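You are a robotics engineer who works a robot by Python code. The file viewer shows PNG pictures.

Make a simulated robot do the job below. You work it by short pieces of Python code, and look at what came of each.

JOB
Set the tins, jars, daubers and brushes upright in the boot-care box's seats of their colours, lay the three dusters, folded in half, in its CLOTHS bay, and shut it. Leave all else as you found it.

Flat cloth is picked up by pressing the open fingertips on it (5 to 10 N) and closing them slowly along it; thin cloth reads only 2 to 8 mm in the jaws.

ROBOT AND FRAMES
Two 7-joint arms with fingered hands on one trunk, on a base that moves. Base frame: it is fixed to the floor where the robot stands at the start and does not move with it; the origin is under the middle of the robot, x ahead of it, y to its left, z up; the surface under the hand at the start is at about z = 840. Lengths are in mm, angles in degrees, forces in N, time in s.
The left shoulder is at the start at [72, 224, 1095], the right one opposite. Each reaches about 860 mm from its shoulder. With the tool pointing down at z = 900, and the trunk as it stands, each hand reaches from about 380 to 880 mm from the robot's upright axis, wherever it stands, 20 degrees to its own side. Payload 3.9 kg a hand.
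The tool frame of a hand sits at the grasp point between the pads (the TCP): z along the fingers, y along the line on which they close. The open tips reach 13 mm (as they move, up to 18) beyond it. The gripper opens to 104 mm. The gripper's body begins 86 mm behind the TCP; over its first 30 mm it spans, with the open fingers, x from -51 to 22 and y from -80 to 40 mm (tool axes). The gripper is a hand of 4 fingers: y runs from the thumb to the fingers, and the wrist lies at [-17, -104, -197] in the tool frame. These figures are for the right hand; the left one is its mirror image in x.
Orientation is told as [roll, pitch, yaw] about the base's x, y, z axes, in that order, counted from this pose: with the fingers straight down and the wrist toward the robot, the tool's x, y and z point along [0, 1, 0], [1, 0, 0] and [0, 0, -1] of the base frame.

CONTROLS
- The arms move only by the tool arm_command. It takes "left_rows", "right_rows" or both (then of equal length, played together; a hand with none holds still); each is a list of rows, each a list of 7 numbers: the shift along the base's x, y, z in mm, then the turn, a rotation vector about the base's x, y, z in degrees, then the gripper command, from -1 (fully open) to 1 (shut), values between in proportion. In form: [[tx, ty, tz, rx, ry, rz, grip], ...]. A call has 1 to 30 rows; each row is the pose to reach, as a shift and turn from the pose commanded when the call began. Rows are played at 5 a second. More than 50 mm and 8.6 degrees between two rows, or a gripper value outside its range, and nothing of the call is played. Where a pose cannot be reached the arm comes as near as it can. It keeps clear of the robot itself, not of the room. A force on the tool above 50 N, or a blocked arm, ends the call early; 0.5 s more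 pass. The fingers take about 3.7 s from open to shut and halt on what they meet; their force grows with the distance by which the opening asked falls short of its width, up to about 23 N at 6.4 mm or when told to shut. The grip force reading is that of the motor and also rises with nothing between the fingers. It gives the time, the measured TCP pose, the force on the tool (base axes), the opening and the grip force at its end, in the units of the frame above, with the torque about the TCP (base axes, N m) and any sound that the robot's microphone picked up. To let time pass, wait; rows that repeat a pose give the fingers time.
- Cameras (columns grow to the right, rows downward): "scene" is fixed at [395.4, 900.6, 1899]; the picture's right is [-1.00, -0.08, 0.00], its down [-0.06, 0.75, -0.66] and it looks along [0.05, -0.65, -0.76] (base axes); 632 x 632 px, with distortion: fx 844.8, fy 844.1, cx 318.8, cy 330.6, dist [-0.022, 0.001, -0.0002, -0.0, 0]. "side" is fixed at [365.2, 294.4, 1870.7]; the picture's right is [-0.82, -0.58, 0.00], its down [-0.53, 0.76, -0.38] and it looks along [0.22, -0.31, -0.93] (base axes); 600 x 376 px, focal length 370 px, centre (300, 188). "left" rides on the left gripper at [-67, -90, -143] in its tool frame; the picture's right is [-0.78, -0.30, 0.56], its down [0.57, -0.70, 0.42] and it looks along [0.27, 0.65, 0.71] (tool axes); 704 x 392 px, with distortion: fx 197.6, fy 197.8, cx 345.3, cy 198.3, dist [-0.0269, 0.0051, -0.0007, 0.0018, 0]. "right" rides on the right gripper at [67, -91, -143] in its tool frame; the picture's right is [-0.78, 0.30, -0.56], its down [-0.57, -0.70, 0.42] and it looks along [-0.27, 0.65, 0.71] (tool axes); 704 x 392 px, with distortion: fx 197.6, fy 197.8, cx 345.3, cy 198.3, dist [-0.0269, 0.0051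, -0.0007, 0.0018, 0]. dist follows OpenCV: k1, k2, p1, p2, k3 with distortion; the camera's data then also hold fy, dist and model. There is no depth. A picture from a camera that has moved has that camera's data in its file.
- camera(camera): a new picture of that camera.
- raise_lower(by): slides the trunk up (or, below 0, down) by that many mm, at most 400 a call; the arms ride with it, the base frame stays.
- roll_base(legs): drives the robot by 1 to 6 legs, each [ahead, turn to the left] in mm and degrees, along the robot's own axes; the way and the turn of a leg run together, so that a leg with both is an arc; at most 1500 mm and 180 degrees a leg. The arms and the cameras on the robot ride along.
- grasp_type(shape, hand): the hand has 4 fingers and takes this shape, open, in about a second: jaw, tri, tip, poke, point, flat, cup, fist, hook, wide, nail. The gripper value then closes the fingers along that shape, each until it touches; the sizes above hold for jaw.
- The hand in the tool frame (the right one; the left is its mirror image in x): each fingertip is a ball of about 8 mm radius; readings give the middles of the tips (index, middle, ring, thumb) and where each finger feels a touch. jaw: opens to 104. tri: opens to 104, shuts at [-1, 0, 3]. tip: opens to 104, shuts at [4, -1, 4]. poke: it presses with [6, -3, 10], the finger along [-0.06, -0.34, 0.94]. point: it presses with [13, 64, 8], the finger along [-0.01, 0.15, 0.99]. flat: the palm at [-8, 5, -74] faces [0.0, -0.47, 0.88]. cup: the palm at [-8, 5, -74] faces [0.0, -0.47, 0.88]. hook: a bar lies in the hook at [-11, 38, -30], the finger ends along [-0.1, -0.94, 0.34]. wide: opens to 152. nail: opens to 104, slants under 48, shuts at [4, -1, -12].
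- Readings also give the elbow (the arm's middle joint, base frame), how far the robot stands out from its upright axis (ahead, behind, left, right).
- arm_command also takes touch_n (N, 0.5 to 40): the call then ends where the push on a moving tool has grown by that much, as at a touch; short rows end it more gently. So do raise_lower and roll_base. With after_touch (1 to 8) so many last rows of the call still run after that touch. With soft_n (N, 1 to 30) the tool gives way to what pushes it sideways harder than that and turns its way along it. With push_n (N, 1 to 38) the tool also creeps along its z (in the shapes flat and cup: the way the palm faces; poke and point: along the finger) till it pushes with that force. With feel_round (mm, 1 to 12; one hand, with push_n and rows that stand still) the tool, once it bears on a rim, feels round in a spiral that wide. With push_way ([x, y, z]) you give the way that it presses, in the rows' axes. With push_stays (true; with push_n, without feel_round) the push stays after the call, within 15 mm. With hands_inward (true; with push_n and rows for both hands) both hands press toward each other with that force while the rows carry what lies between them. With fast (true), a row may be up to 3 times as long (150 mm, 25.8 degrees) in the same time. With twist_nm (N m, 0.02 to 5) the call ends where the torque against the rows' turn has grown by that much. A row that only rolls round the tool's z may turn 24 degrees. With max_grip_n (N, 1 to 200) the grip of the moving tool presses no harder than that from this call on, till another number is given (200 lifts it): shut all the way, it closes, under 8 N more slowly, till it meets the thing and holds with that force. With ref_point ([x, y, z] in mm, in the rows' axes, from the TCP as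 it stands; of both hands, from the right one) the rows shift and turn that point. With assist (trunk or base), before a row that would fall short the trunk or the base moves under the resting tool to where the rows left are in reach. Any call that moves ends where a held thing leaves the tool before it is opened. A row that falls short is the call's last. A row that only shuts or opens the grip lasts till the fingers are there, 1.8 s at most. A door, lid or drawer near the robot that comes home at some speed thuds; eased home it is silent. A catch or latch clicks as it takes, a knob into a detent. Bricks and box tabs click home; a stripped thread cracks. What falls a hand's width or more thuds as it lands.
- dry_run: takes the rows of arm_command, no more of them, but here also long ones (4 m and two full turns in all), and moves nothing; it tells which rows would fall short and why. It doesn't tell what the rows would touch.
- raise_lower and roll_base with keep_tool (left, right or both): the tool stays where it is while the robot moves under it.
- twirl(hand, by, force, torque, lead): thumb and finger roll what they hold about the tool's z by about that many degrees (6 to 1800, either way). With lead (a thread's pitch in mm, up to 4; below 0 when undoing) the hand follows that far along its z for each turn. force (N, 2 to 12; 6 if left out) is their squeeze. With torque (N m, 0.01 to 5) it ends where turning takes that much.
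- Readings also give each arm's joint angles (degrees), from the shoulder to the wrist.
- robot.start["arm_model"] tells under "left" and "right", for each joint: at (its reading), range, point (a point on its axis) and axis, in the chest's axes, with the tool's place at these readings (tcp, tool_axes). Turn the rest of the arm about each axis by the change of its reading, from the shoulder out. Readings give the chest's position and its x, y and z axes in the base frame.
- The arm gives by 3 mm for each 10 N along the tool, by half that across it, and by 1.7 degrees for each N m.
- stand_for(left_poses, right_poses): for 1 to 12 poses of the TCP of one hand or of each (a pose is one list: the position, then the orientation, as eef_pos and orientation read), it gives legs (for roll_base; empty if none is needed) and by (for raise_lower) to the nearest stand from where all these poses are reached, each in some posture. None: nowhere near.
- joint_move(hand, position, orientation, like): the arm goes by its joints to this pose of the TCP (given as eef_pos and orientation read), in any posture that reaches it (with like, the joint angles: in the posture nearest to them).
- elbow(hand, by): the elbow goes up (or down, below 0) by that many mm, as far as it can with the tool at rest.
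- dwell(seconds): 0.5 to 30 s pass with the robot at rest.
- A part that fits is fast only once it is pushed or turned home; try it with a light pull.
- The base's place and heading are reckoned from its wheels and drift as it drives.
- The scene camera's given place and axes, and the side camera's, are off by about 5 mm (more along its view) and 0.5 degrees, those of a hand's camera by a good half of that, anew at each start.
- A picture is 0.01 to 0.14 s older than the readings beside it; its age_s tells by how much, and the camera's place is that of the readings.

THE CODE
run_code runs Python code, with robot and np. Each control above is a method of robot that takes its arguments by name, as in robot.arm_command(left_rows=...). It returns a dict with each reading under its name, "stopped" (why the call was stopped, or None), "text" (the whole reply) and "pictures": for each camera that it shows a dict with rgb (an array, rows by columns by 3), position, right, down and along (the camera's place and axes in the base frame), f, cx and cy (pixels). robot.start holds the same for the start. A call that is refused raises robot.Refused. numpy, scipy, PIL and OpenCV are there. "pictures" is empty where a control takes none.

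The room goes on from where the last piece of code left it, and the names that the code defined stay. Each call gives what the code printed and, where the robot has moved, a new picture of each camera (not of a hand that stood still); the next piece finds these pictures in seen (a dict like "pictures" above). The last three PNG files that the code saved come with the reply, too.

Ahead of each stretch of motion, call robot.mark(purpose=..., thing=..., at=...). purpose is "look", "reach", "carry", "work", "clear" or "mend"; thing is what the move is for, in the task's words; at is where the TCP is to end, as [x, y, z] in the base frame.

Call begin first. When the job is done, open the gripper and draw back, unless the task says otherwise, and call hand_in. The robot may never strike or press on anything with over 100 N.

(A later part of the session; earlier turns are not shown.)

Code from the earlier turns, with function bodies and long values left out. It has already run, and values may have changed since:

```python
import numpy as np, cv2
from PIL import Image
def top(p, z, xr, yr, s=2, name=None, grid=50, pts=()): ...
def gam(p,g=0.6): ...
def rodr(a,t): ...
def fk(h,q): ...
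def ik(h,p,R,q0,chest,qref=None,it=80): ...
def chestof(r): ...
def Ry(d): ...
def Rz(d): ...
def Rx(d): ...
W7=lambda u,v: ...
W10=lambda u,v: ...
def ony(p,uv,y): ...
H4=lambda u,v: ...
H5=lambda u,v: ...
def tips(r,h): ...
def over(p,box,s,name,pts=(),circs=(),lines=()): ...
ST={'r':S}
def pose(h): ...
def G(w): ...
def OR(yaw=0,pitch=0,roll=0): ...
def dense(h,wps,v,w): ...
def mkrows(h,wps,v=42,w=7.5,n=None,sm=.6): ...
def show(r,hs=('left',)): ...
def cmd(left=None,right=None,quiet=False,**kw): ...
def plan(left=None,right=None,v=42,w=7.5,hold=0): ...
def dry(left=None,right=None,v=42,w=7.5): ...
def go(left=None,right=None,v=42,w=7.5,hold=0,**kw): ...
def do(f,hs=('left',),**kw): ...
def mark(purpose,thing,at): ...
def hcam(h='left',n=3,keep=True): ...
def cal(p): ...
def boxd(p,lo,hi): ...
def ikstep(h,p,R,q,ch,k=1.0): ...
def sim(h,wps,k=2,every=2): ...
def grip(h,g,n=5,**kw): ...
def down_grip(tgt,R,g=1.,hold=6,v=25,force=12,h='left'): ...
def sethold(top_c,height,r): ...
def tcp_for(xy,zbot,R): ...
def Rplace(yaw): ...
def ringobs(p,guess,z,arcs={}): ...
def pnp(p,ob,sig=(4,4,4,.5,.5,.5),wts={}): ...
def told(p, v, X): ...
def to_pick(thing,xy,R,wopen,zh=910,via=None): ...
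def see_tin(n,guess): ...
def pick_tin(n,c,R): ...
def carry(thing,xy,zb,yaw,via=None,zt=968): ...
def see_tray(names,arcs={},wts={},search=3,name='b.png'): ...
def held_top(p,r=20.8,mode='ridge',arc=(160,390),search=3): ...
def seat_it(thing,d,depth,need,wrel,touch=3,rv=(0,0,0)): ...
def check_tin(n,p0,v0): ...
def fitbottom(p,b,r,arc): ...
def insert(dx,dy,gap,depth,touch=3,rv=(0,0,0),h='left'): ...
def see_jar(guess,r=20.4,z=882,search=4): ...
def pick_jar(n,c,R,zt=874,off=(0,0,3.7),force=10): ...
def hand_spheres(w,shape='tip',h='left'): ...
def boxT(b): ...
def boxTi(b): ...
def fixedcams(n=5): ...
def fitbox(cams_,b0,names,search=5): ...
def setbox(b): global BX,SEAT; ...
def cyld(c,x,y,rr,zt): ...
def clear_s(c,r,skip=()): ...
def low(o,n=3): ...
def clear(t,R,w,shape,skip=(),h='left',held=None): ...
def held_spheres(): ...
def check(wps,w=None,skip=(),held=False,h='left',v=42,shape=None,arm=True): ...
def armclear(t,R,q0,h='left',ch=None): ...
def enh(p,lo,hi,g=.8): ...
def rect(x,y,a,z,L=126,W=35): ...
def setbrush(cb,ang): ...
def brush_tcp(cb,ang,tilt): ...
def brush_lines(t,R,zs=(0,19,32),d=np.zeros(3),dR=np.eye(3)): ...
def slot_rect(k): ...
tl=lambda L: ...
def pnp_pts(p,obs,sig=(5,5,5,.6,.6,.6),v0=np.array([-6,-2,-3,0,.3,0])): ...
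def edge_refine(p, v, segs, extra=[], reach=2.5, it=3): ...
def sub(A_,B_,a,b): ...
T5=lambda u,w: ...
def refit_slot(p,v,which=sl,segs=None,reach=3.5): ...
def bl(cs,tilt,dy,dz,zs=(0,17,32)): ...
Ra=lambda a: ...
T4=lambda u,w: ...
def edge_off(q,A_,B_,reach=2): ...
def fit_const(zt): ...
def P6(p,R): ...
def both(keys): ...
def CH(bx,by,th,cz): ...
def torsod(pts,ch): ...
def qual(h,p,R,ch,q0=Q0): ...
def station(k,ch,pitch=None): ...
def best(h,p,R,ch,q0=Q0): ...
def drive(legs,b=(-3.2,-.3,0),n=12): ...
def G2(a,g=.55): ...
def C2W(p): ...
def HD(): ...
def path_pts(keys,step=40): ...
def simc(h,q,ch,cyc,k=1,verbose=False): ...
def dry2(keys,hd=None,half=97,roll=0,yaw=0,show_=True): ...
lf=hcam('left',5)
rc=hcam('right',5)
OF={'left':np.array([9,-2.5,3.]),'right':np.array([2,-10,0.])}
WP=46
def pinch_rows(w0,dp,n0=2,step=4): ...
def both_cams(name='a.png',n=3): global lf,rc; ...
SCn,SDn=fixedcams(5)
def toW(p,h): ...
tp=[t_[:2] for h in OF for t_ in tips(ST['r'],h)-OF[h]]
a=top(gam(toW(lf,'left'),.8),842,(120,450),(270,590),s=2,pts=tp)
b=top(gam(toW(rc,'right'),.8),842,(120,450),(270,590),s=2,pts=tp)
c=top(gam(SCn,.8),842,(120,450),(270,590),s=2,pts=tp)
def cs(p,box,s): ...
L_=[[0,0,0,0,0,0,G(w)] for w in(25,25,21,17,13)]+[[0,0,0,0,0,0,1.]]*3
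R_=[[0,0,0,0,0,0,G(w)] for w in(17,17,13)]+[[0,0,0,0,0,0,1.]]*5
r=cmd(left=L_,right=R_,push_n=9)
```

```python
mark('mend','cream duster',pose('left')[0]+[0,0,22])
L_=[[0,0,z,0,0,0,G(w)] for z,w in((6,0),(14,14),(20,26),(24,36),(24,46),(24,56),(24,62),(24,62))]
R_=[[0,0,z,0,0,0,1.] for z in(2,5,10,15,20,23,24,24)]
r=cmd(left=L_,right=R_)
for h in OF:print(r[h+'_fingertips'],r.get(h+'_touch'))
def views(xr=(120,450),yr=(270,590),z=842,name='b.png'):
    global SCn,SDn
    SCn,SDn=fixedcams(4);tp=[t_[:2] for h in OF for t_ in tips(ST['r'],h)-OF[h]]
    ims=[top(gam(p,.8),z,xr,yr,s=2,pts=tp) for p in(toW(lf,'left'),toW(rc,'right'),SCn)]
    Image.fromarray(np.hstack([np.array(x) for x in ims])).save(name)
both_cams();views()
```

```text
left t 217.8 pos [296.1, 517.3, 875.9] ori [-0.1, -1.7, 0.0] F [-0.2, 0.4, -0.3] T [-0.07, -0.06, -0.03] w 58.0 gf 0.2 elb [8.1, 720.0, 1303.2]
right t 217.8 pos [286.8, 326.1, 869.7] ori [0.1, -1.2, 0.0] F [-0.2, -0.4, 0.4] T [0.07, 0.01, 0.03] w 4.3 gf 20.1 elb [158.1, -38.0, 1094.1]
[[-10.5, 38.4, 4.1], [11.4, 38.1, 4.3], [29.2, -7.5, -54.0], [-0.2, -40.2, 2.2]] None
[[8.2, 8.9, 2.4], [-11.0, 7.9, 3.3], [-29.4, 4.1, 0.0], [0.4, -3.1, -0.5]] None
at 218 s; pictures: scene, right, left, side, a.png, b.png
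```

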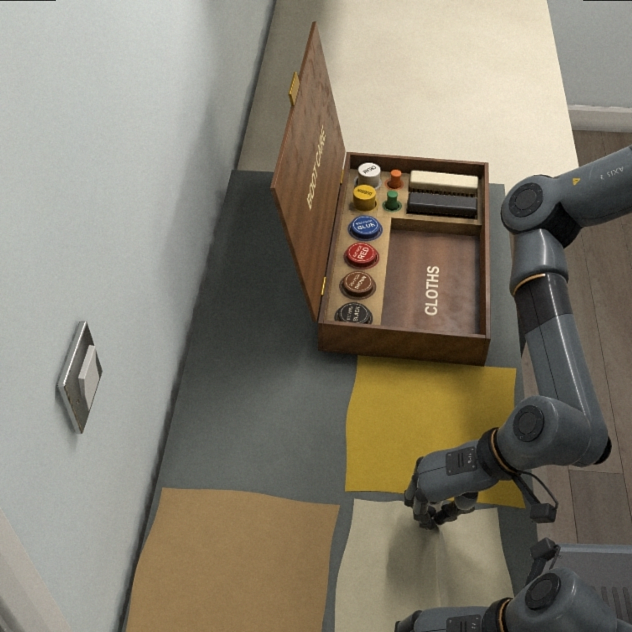

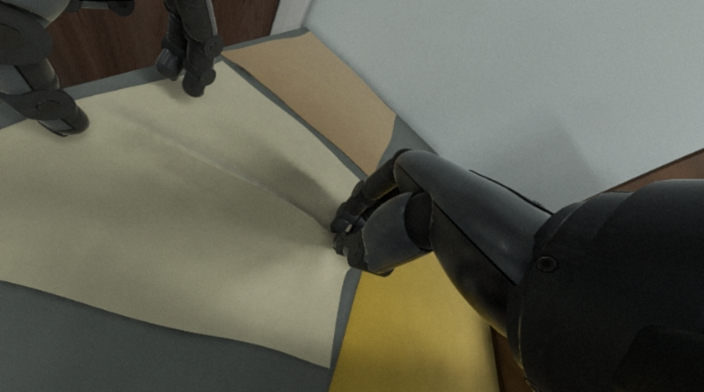

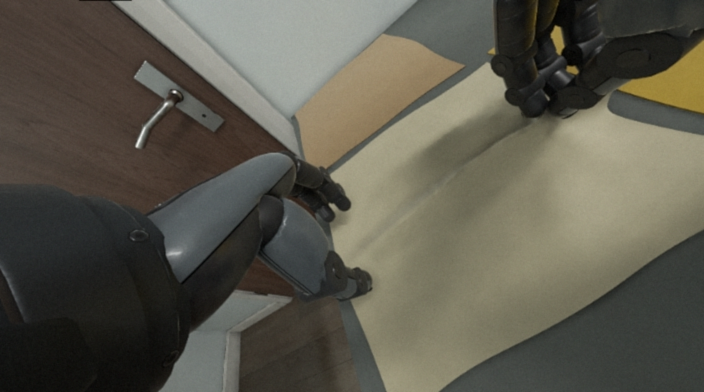

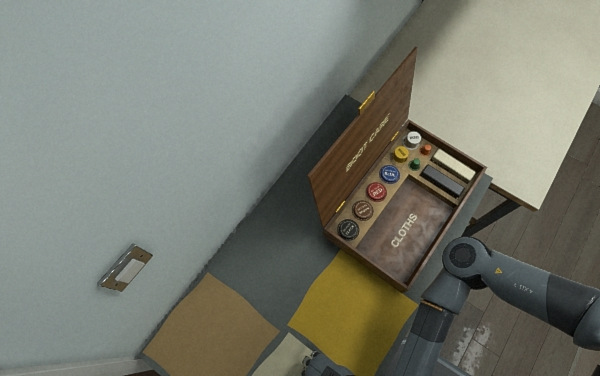

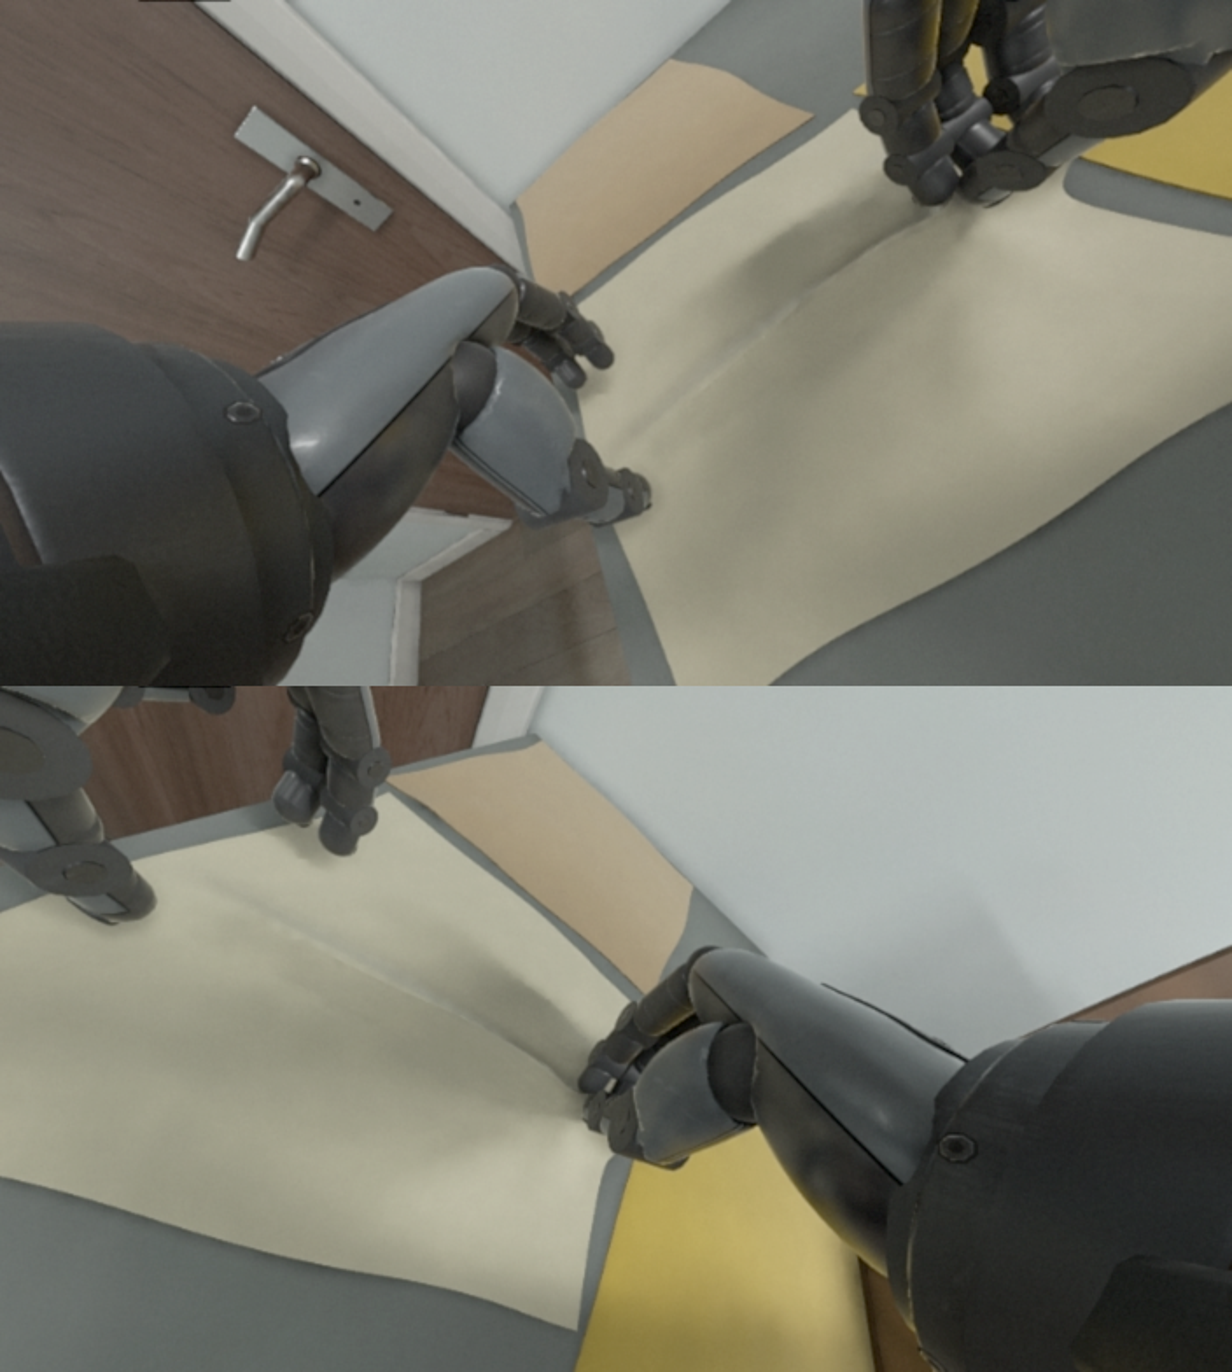

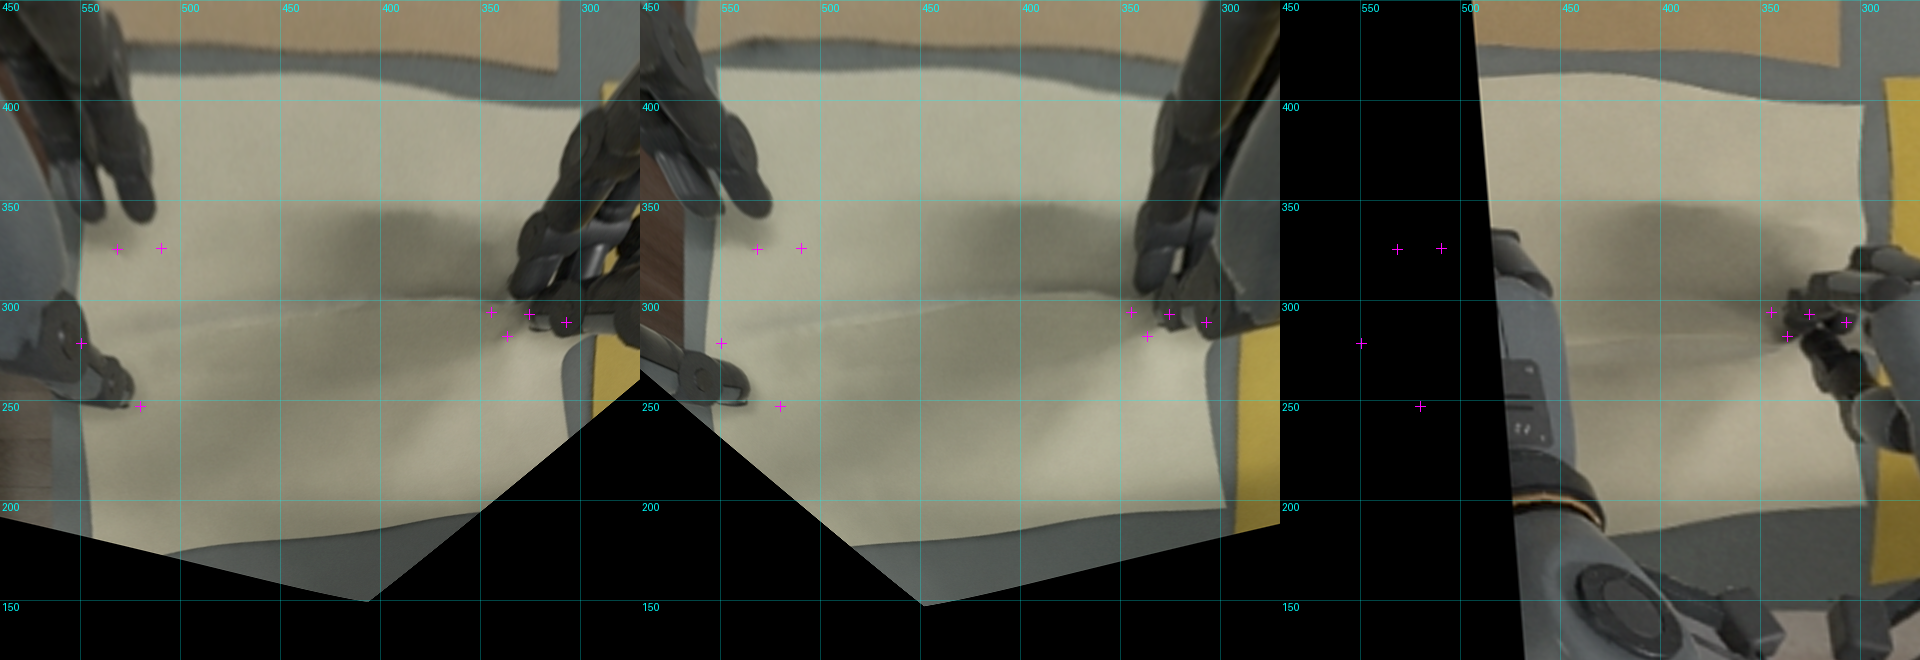

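```python
from scipy.ndimage import gaussian_filter
def avgf(cam,n):
    ps=[robot.camera(camera=cam)['pictures'][cam] for _ in range(n)]
    return np.mean([p['rgb'].astype(float) for p in ps],0)
def hp(a,box,s,sig=6,gain=14):
    g=np.log(a.mean(2)+2);d=gaussian_filter(g,.7)-gaussian_filter(g,sig)
    x=np.clip(128+gain*128*d,0,255).astype(np.uint8)
    return Image.fromarray(x).crop(box).resize((int((box[2]-box[0])*s),int((box[3]-box[1])*s)),Image.BICUBIC)
al=avgf('left',12);ar=avgf('right',12)
hp(al,(310,40,704,392),3).save('a.png');hp(ar,(0,40,400,392),3).save('b.png')
asc=avgf('scene',8);Image.fromarray(G2(asc,.8)).crop((325,460,545,632)).resize((1320,1032),Image.BICUBIC).save('c.png')
```

```text
at 218 s; pictures: a.png, b.png, c.png
```

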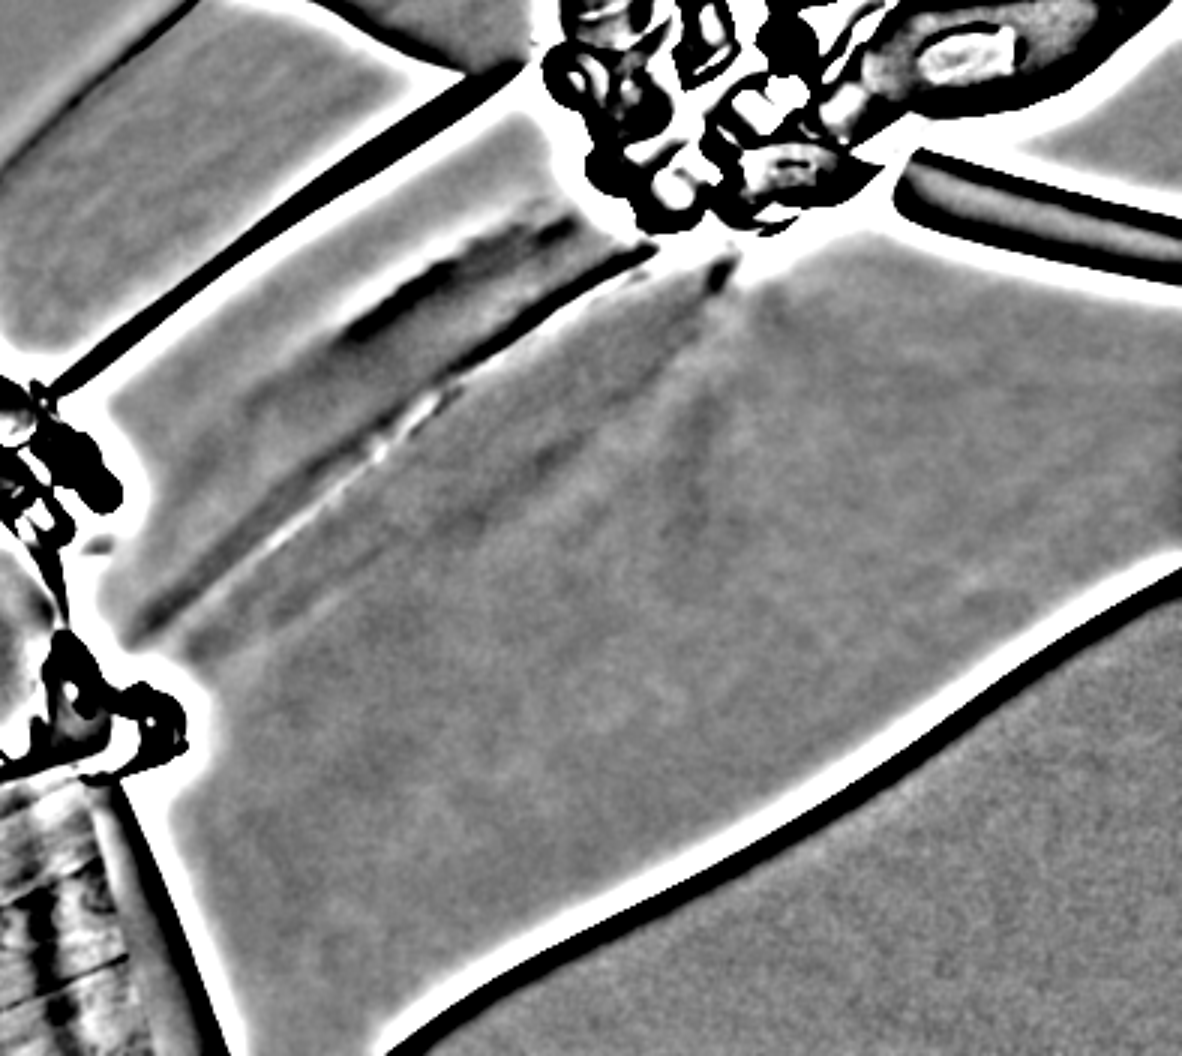

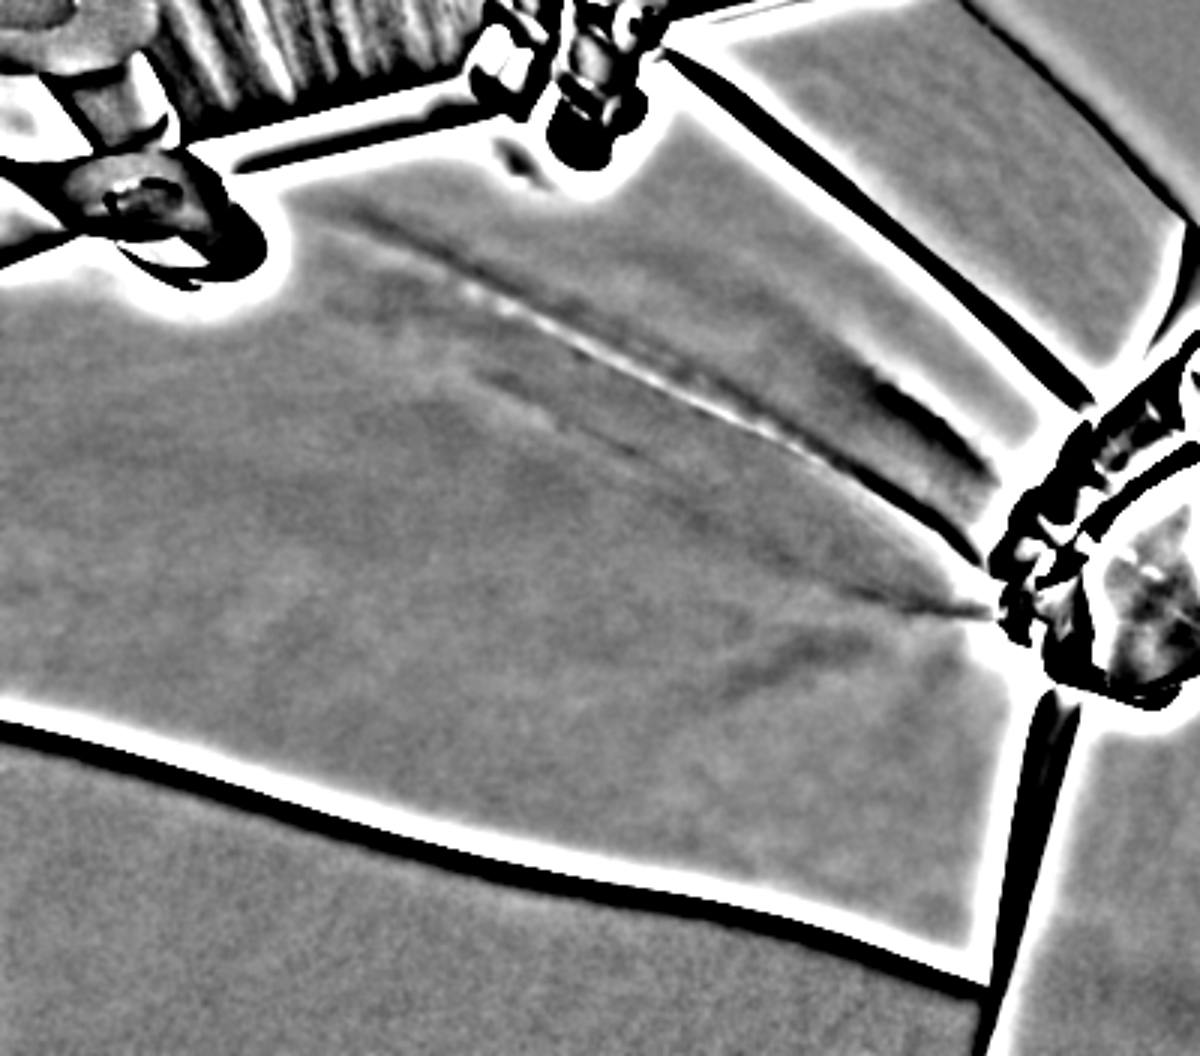

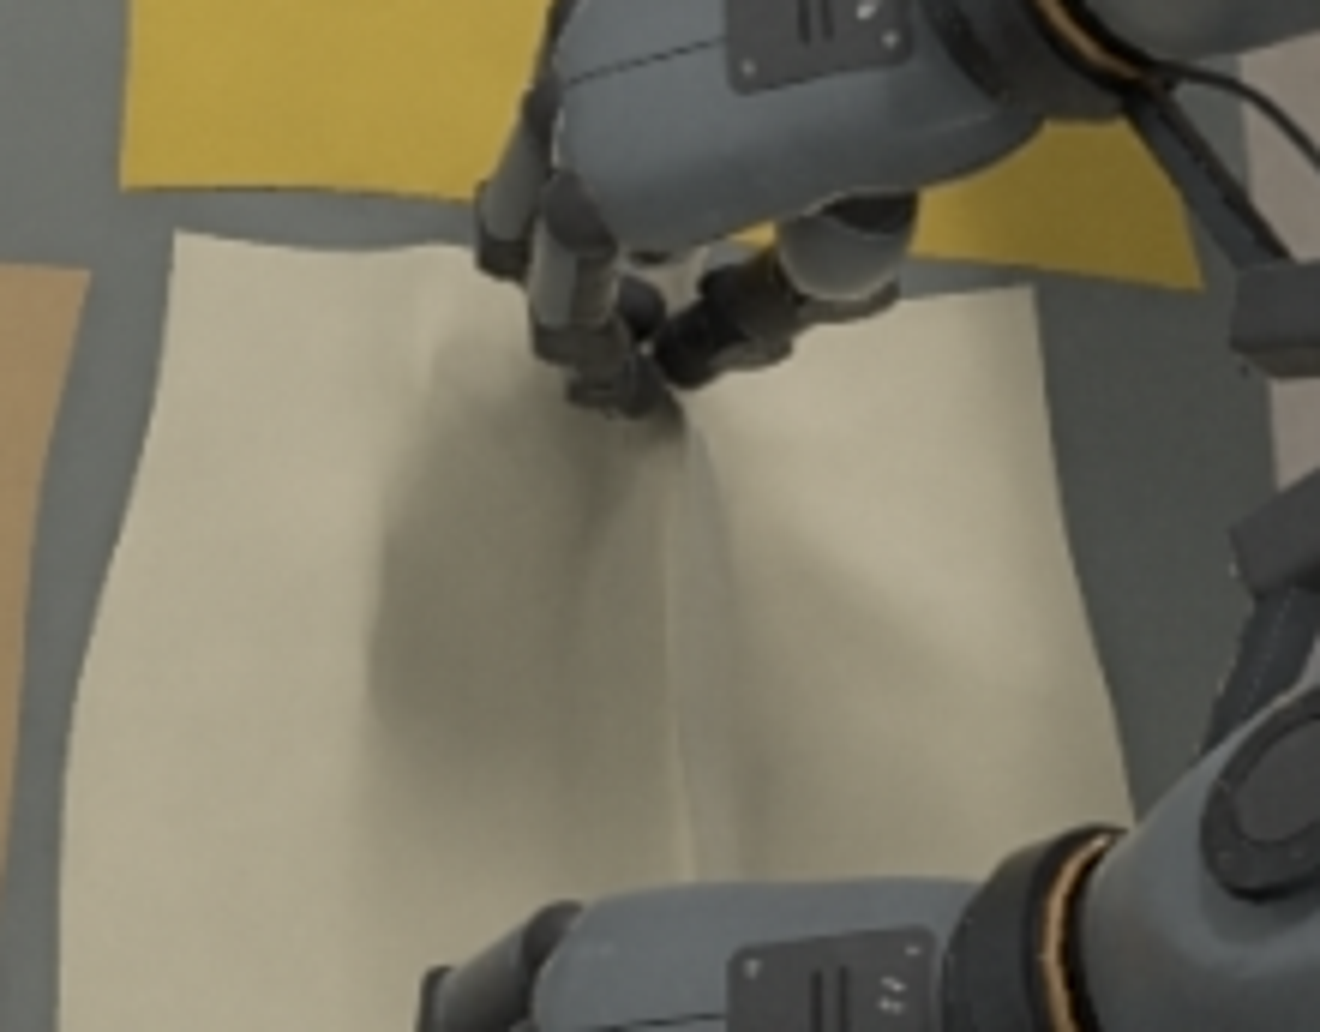

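```python
mark('mend','cream duster',pose('left')[0]+[0,0,-19])
g=G(62)
r=cmd(left=[[0,0,-6,0,0,0,g],[0,0,-13,0,0,0,g],[0,0,-16,0,0,0,g]])
rows=[[0,0,0,0,0,0,g]]*4+[[0,0,0,0,0,0,G(w)] for w in range(57,11,-5)]+[[0,0,0,0,0,0,1.]]*3
r=cmd(left=rows,push_n=7)
print(r['left_fingertips'],r.get('left_touch'))
both_cams();views()
```

```text
left t 218.9 pos [296.2, 517.4, 860.0] ori [-0.1, -1.7, 0.0] F [0.1, 0.0, 0.0] T [-0.01, 0.0, -0.01] w 59.2 gf 0.1 elb [14.9, 719.1, 1293.2]
STOPPED: stopped in row 7 (left hand): the held thing left the tool; the commanded pose is now the measured one
left t 221.1 pos [299.1, 516.2, 857.4] ori [-0.1, -1.8, 0.0] F [1.7, -0.3, 3.2] T [0.0, 0.04, 0.02] w 44.8 gf 0.0 elb [17.0, 717.9, 1289.9]
    left_mean force: [-0.6, 0.45, 5.09]
    right_mean force: [-0.22, -0.49, 0.45]
[[-10.6, 33.7, 3.4], [11.4, 30.7, 3.4], [29.2, -7.5, -54.0], [0.2, -30.5, 3.4]] None
at 222 s; pictures: scene, right, left, side, a.png, b.png
```

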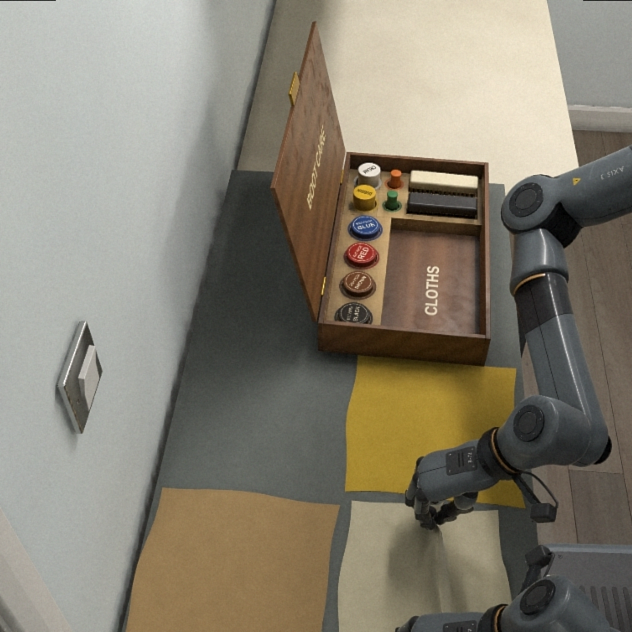

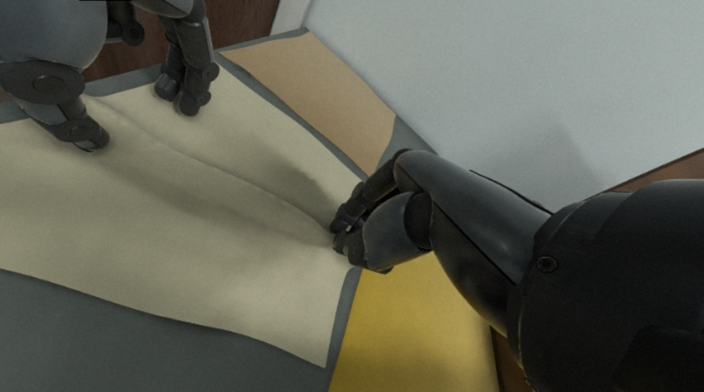

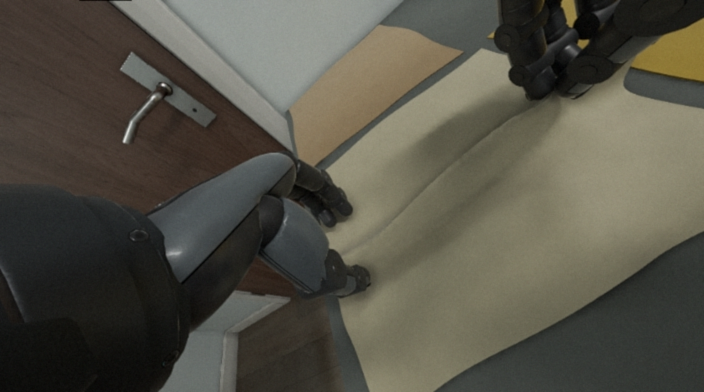

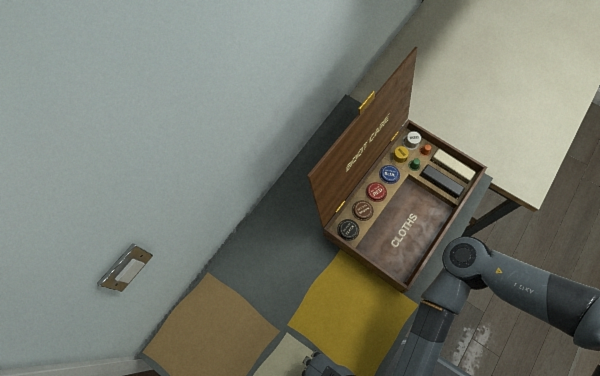

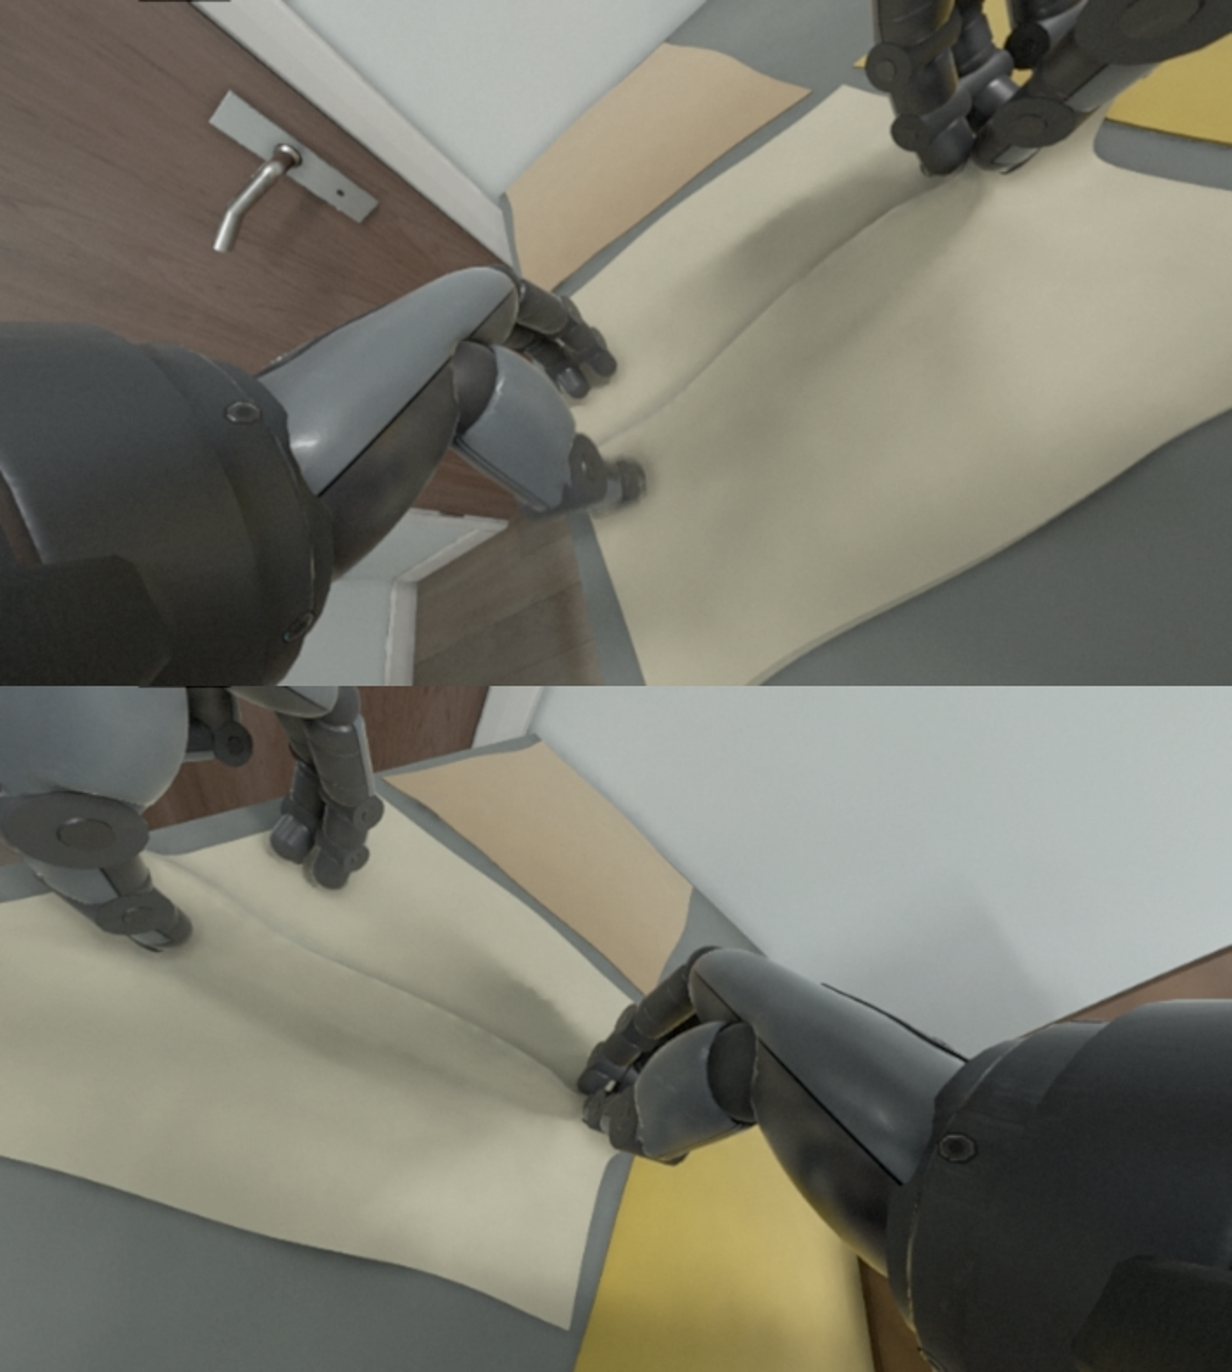

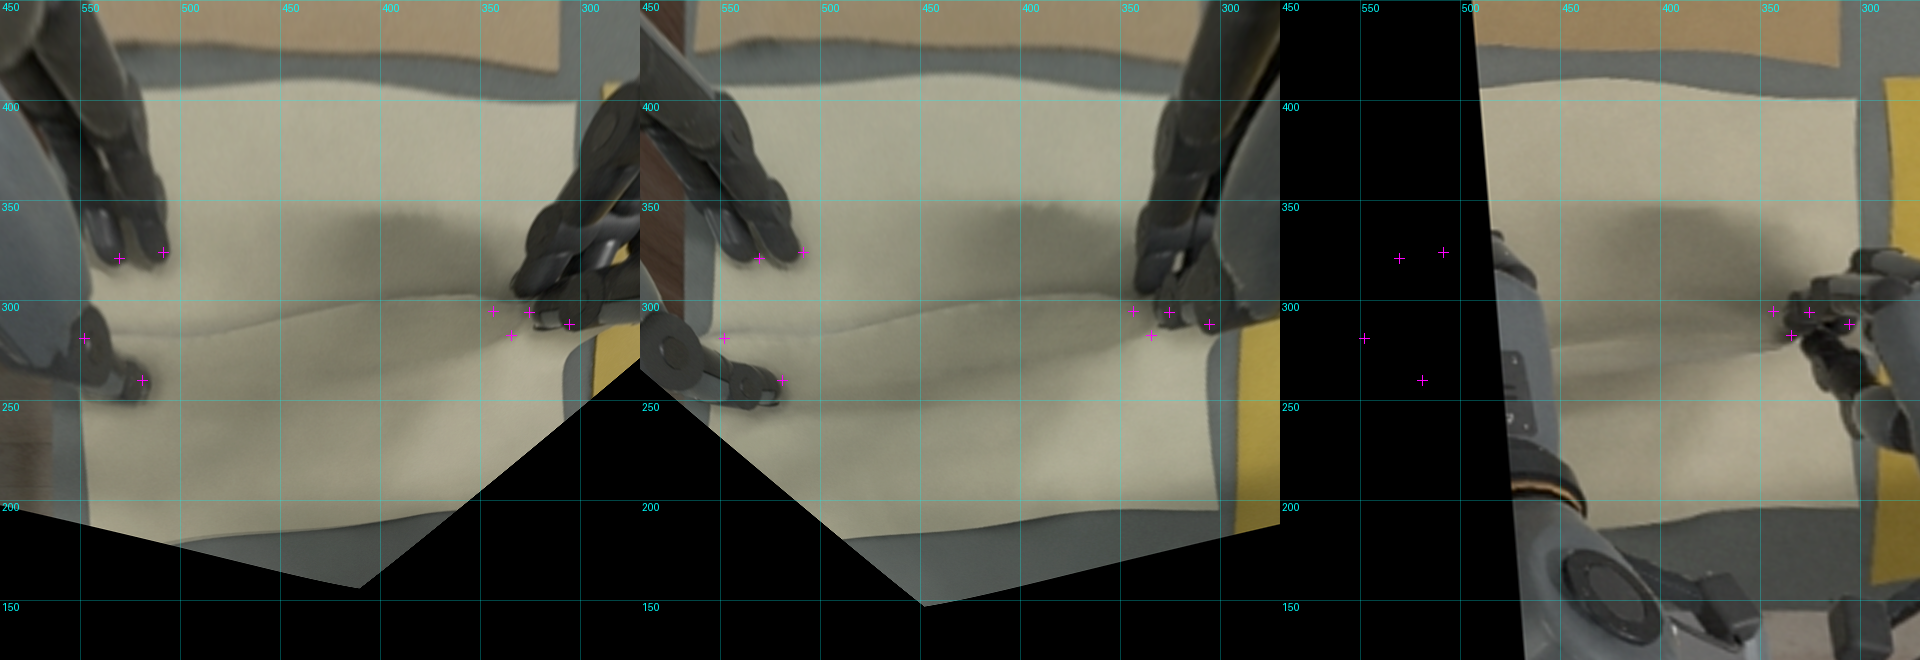

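```python
rows=[[0,0,0,0,0,0,G(w)] for w in(44,38,32,26,20,14)]+[[0,0,0,0,0,0,1.]]*3
r=cmd(left=rows,push_n=7)
print(r['left_fingertips'],r.get('left_touch'))
import time as _t
both_cams();views()
```

```text
left t 226.5 pos [299.5, 516.3, 855.5] ori [-0.1, -2.2, 0.1] F [1.5, 0.7, 8.7] T [-0.07, -0.11, 0.05] w 9.7 gf 20.8 elb [17.9, 718.1, 1288.0]
    left_mean force: [1.28, 0.36, 7.11]
    right_mean force: [-0.26, -0.3, 0.43]
[[-7.9, 11.9, 2.9], [11.7, 8.9, 1.5], [29.5, -3.9, -63.7], [-0.9, -3.3, -0.1]] None
at 227 s; pictures: scene, left, side, a.png, b.png
```

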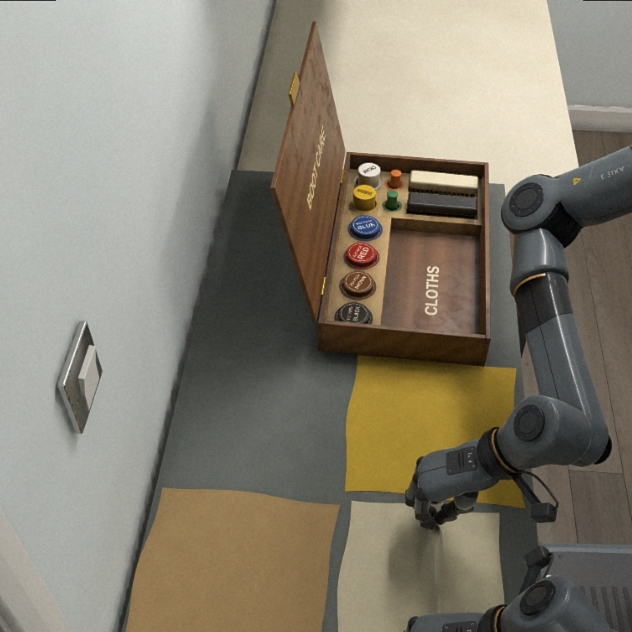

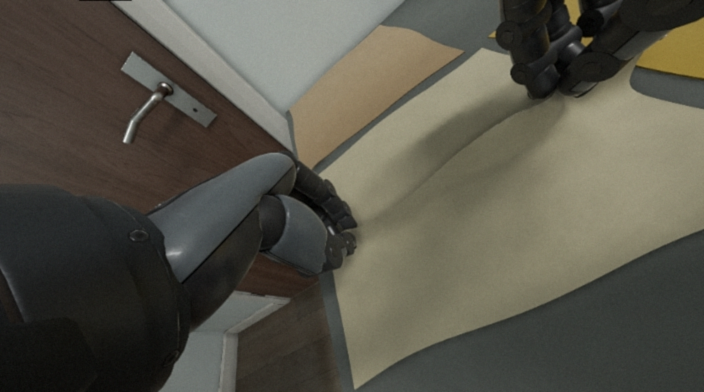

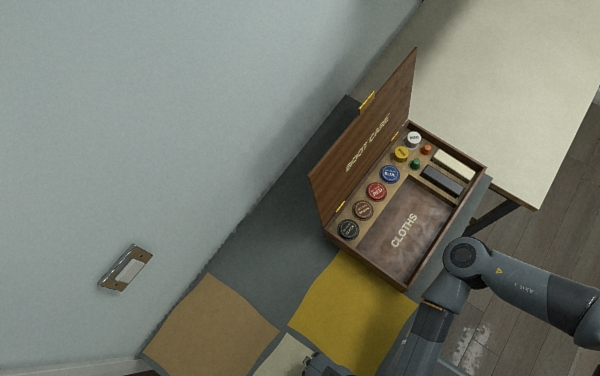

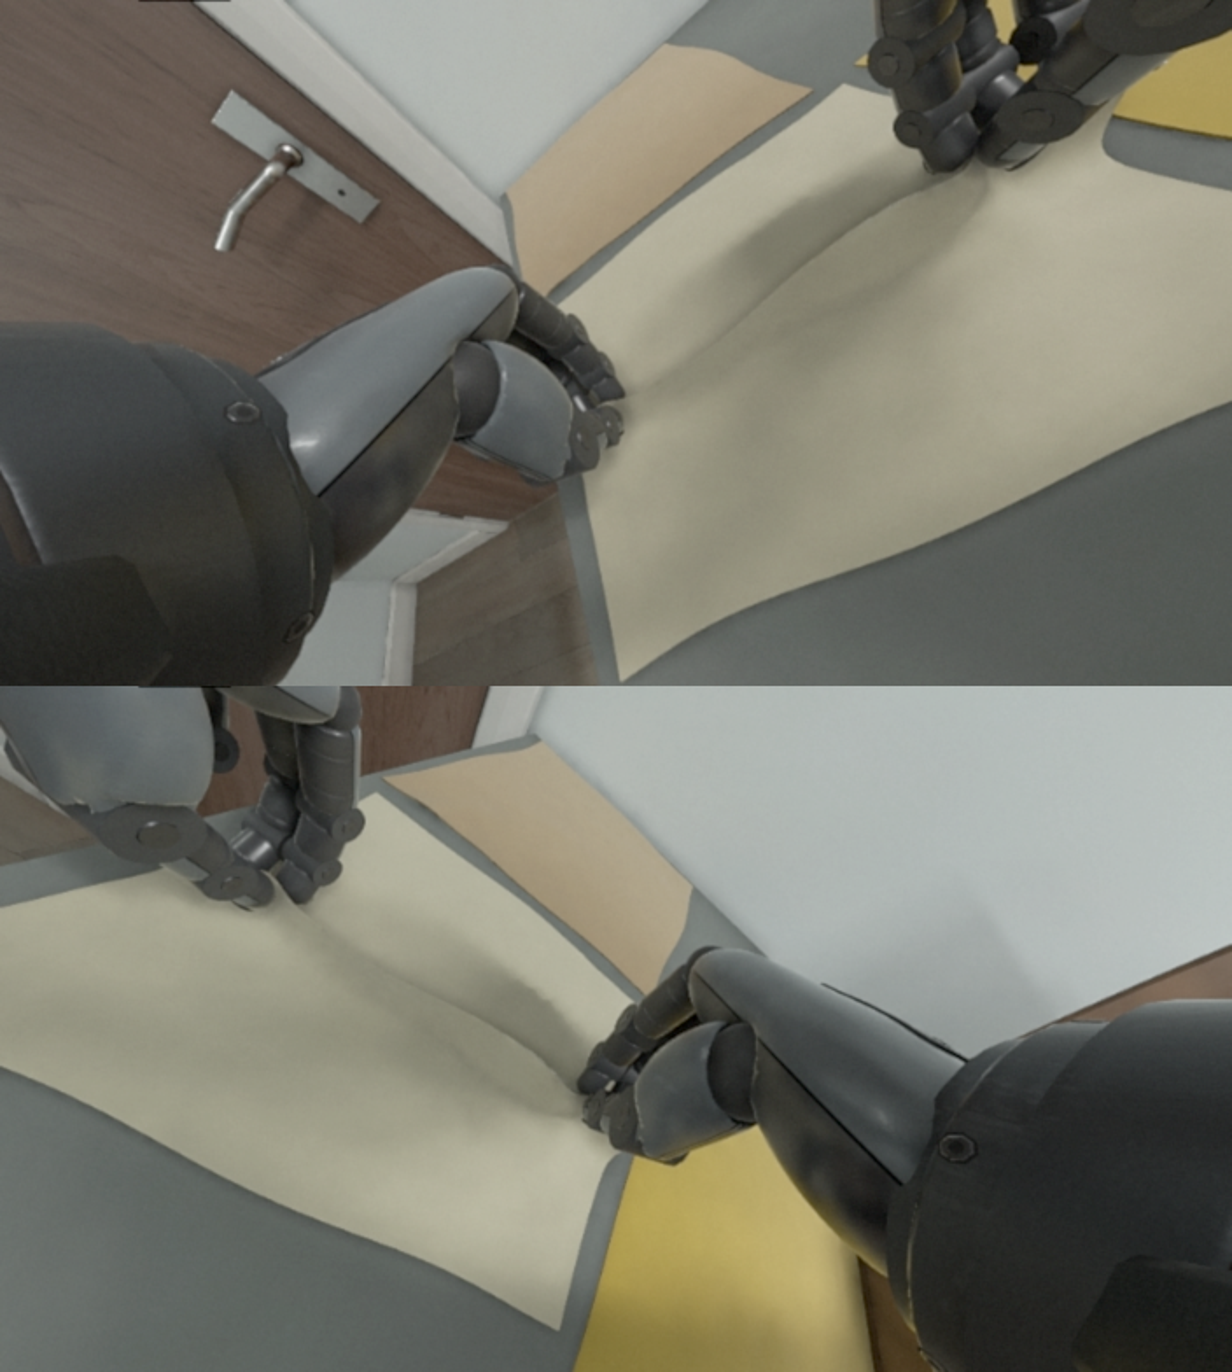

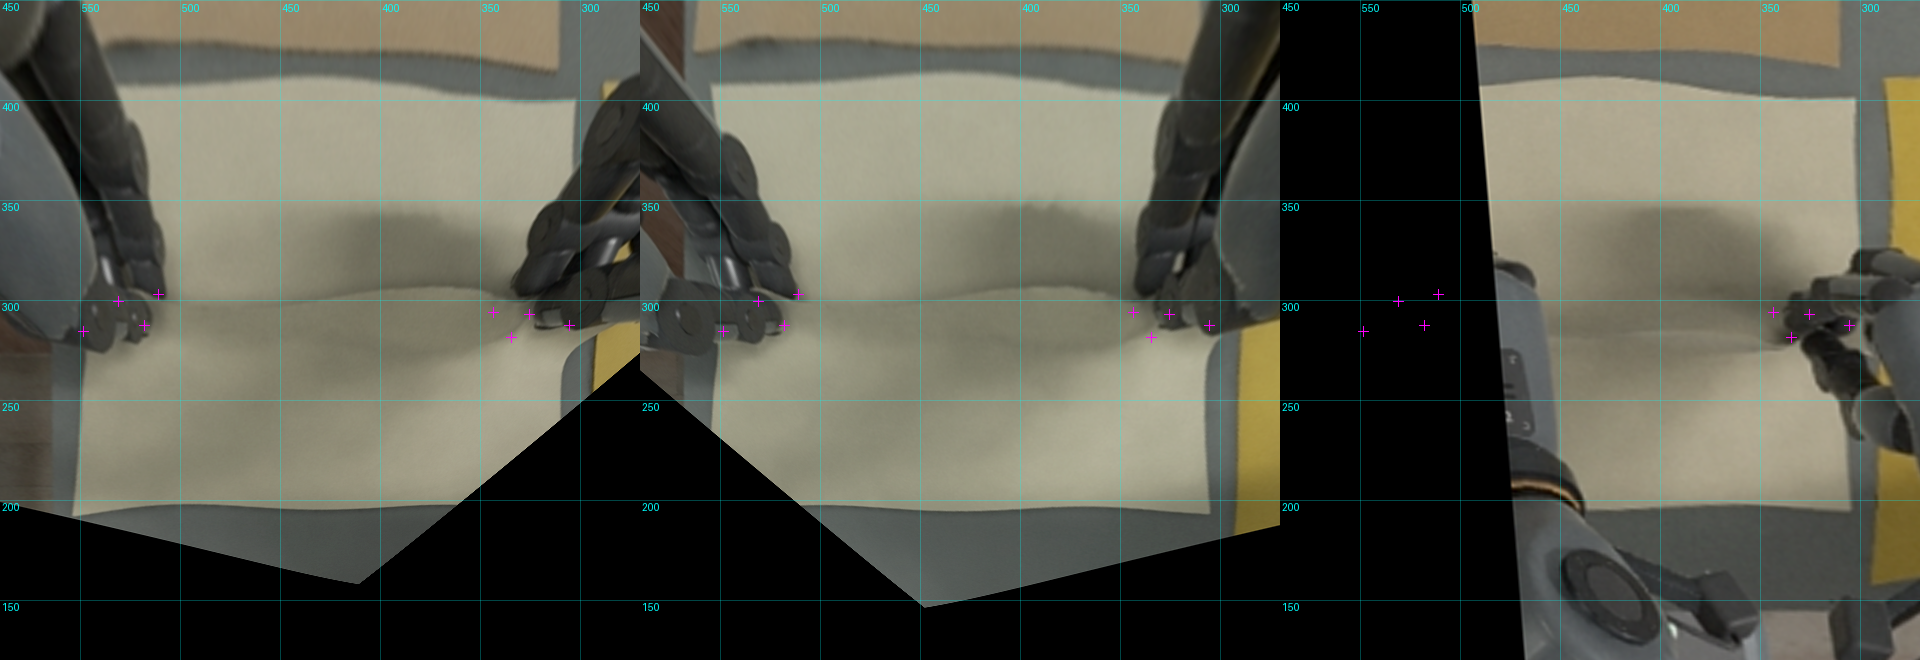

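```python
r=ST['r']
def Wp(h):return pose(h)[0]-OF[h]
DH=Wp('left')-Wp('right');DH[2]=0;C0=(Wp('left')+Wp('right'))/2;print(DH,C0)
def two(keys,d=None,roll=0):
    # keys: (centre world, pitch, grip or None, speed or None)
    d=DH if d is None else np.array(d,float);o={}
    for h,s in(('left',1),('right',-1)):
        o[h]=[(np.array(k[0],float)+s*(np.array(k[4],float) if len(k)>4 else d)/2+OF[h],OR(0,k[1],-s*roll),k[2] if len(k)>2 else None)+((k[3],) if len(k)>3 and k[3] else ()) for k in keys]
    return o
cx,cy=C0[:2]
w=two([([cx,cy,885],-1.5,1,12),([cx,cy,950],0,1,22),([cx+12,cy-10,1005],4,1,28),([340,300,1048],10,1,32)])
rr=dry(**w)
if 'every row' in rr['text']:
    mark('carry','cream duster',w['left'][-1][0])
    r=go(**w)
    both_cams();SCn,SDn=fixedcams(3)
```

```text
[  6.2 183.1   0. ] [287.4 427.2 862.9]
14 rows: every row is in reach
left fingertips at the last pose, as now bent (base frame): [[362.0, 381.0, 1043.0], [359.0, 400.0, 1045.0], [358.0, 419.0, 1112.0], [348.0, 388.0, 1049.0]]
right fingertips at the last pose, as now bent (base frame): [[347.0, 205.0, 1039.0], [346.0, 187.0, 1040.0], [342.0, 168.0, 1044.0], [336.0, 197.0, 1044.0]]
left t 229.9 pos [350.2, 389.6, 1047.9] ori [0.0, 10.4, -0.3] F [0.1, 0.2, -0.2] T [-0.04, 0.0, -0.02] w 3.0 gf 20.1 elb [79.1, 667.1, 1382.0]
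right t 229.9 pos [339.6, 198.9, 1044.6] ori [0.0, 10.2, 0.3] F [-0.1, -0.3, 0.3] T [0.06, 0.02, 0.02] w 0.1 gf 19.9 elb [159.0, -135.9, 1156.9]
at 231 s; pictures: scene, right, left, side, a.png
```

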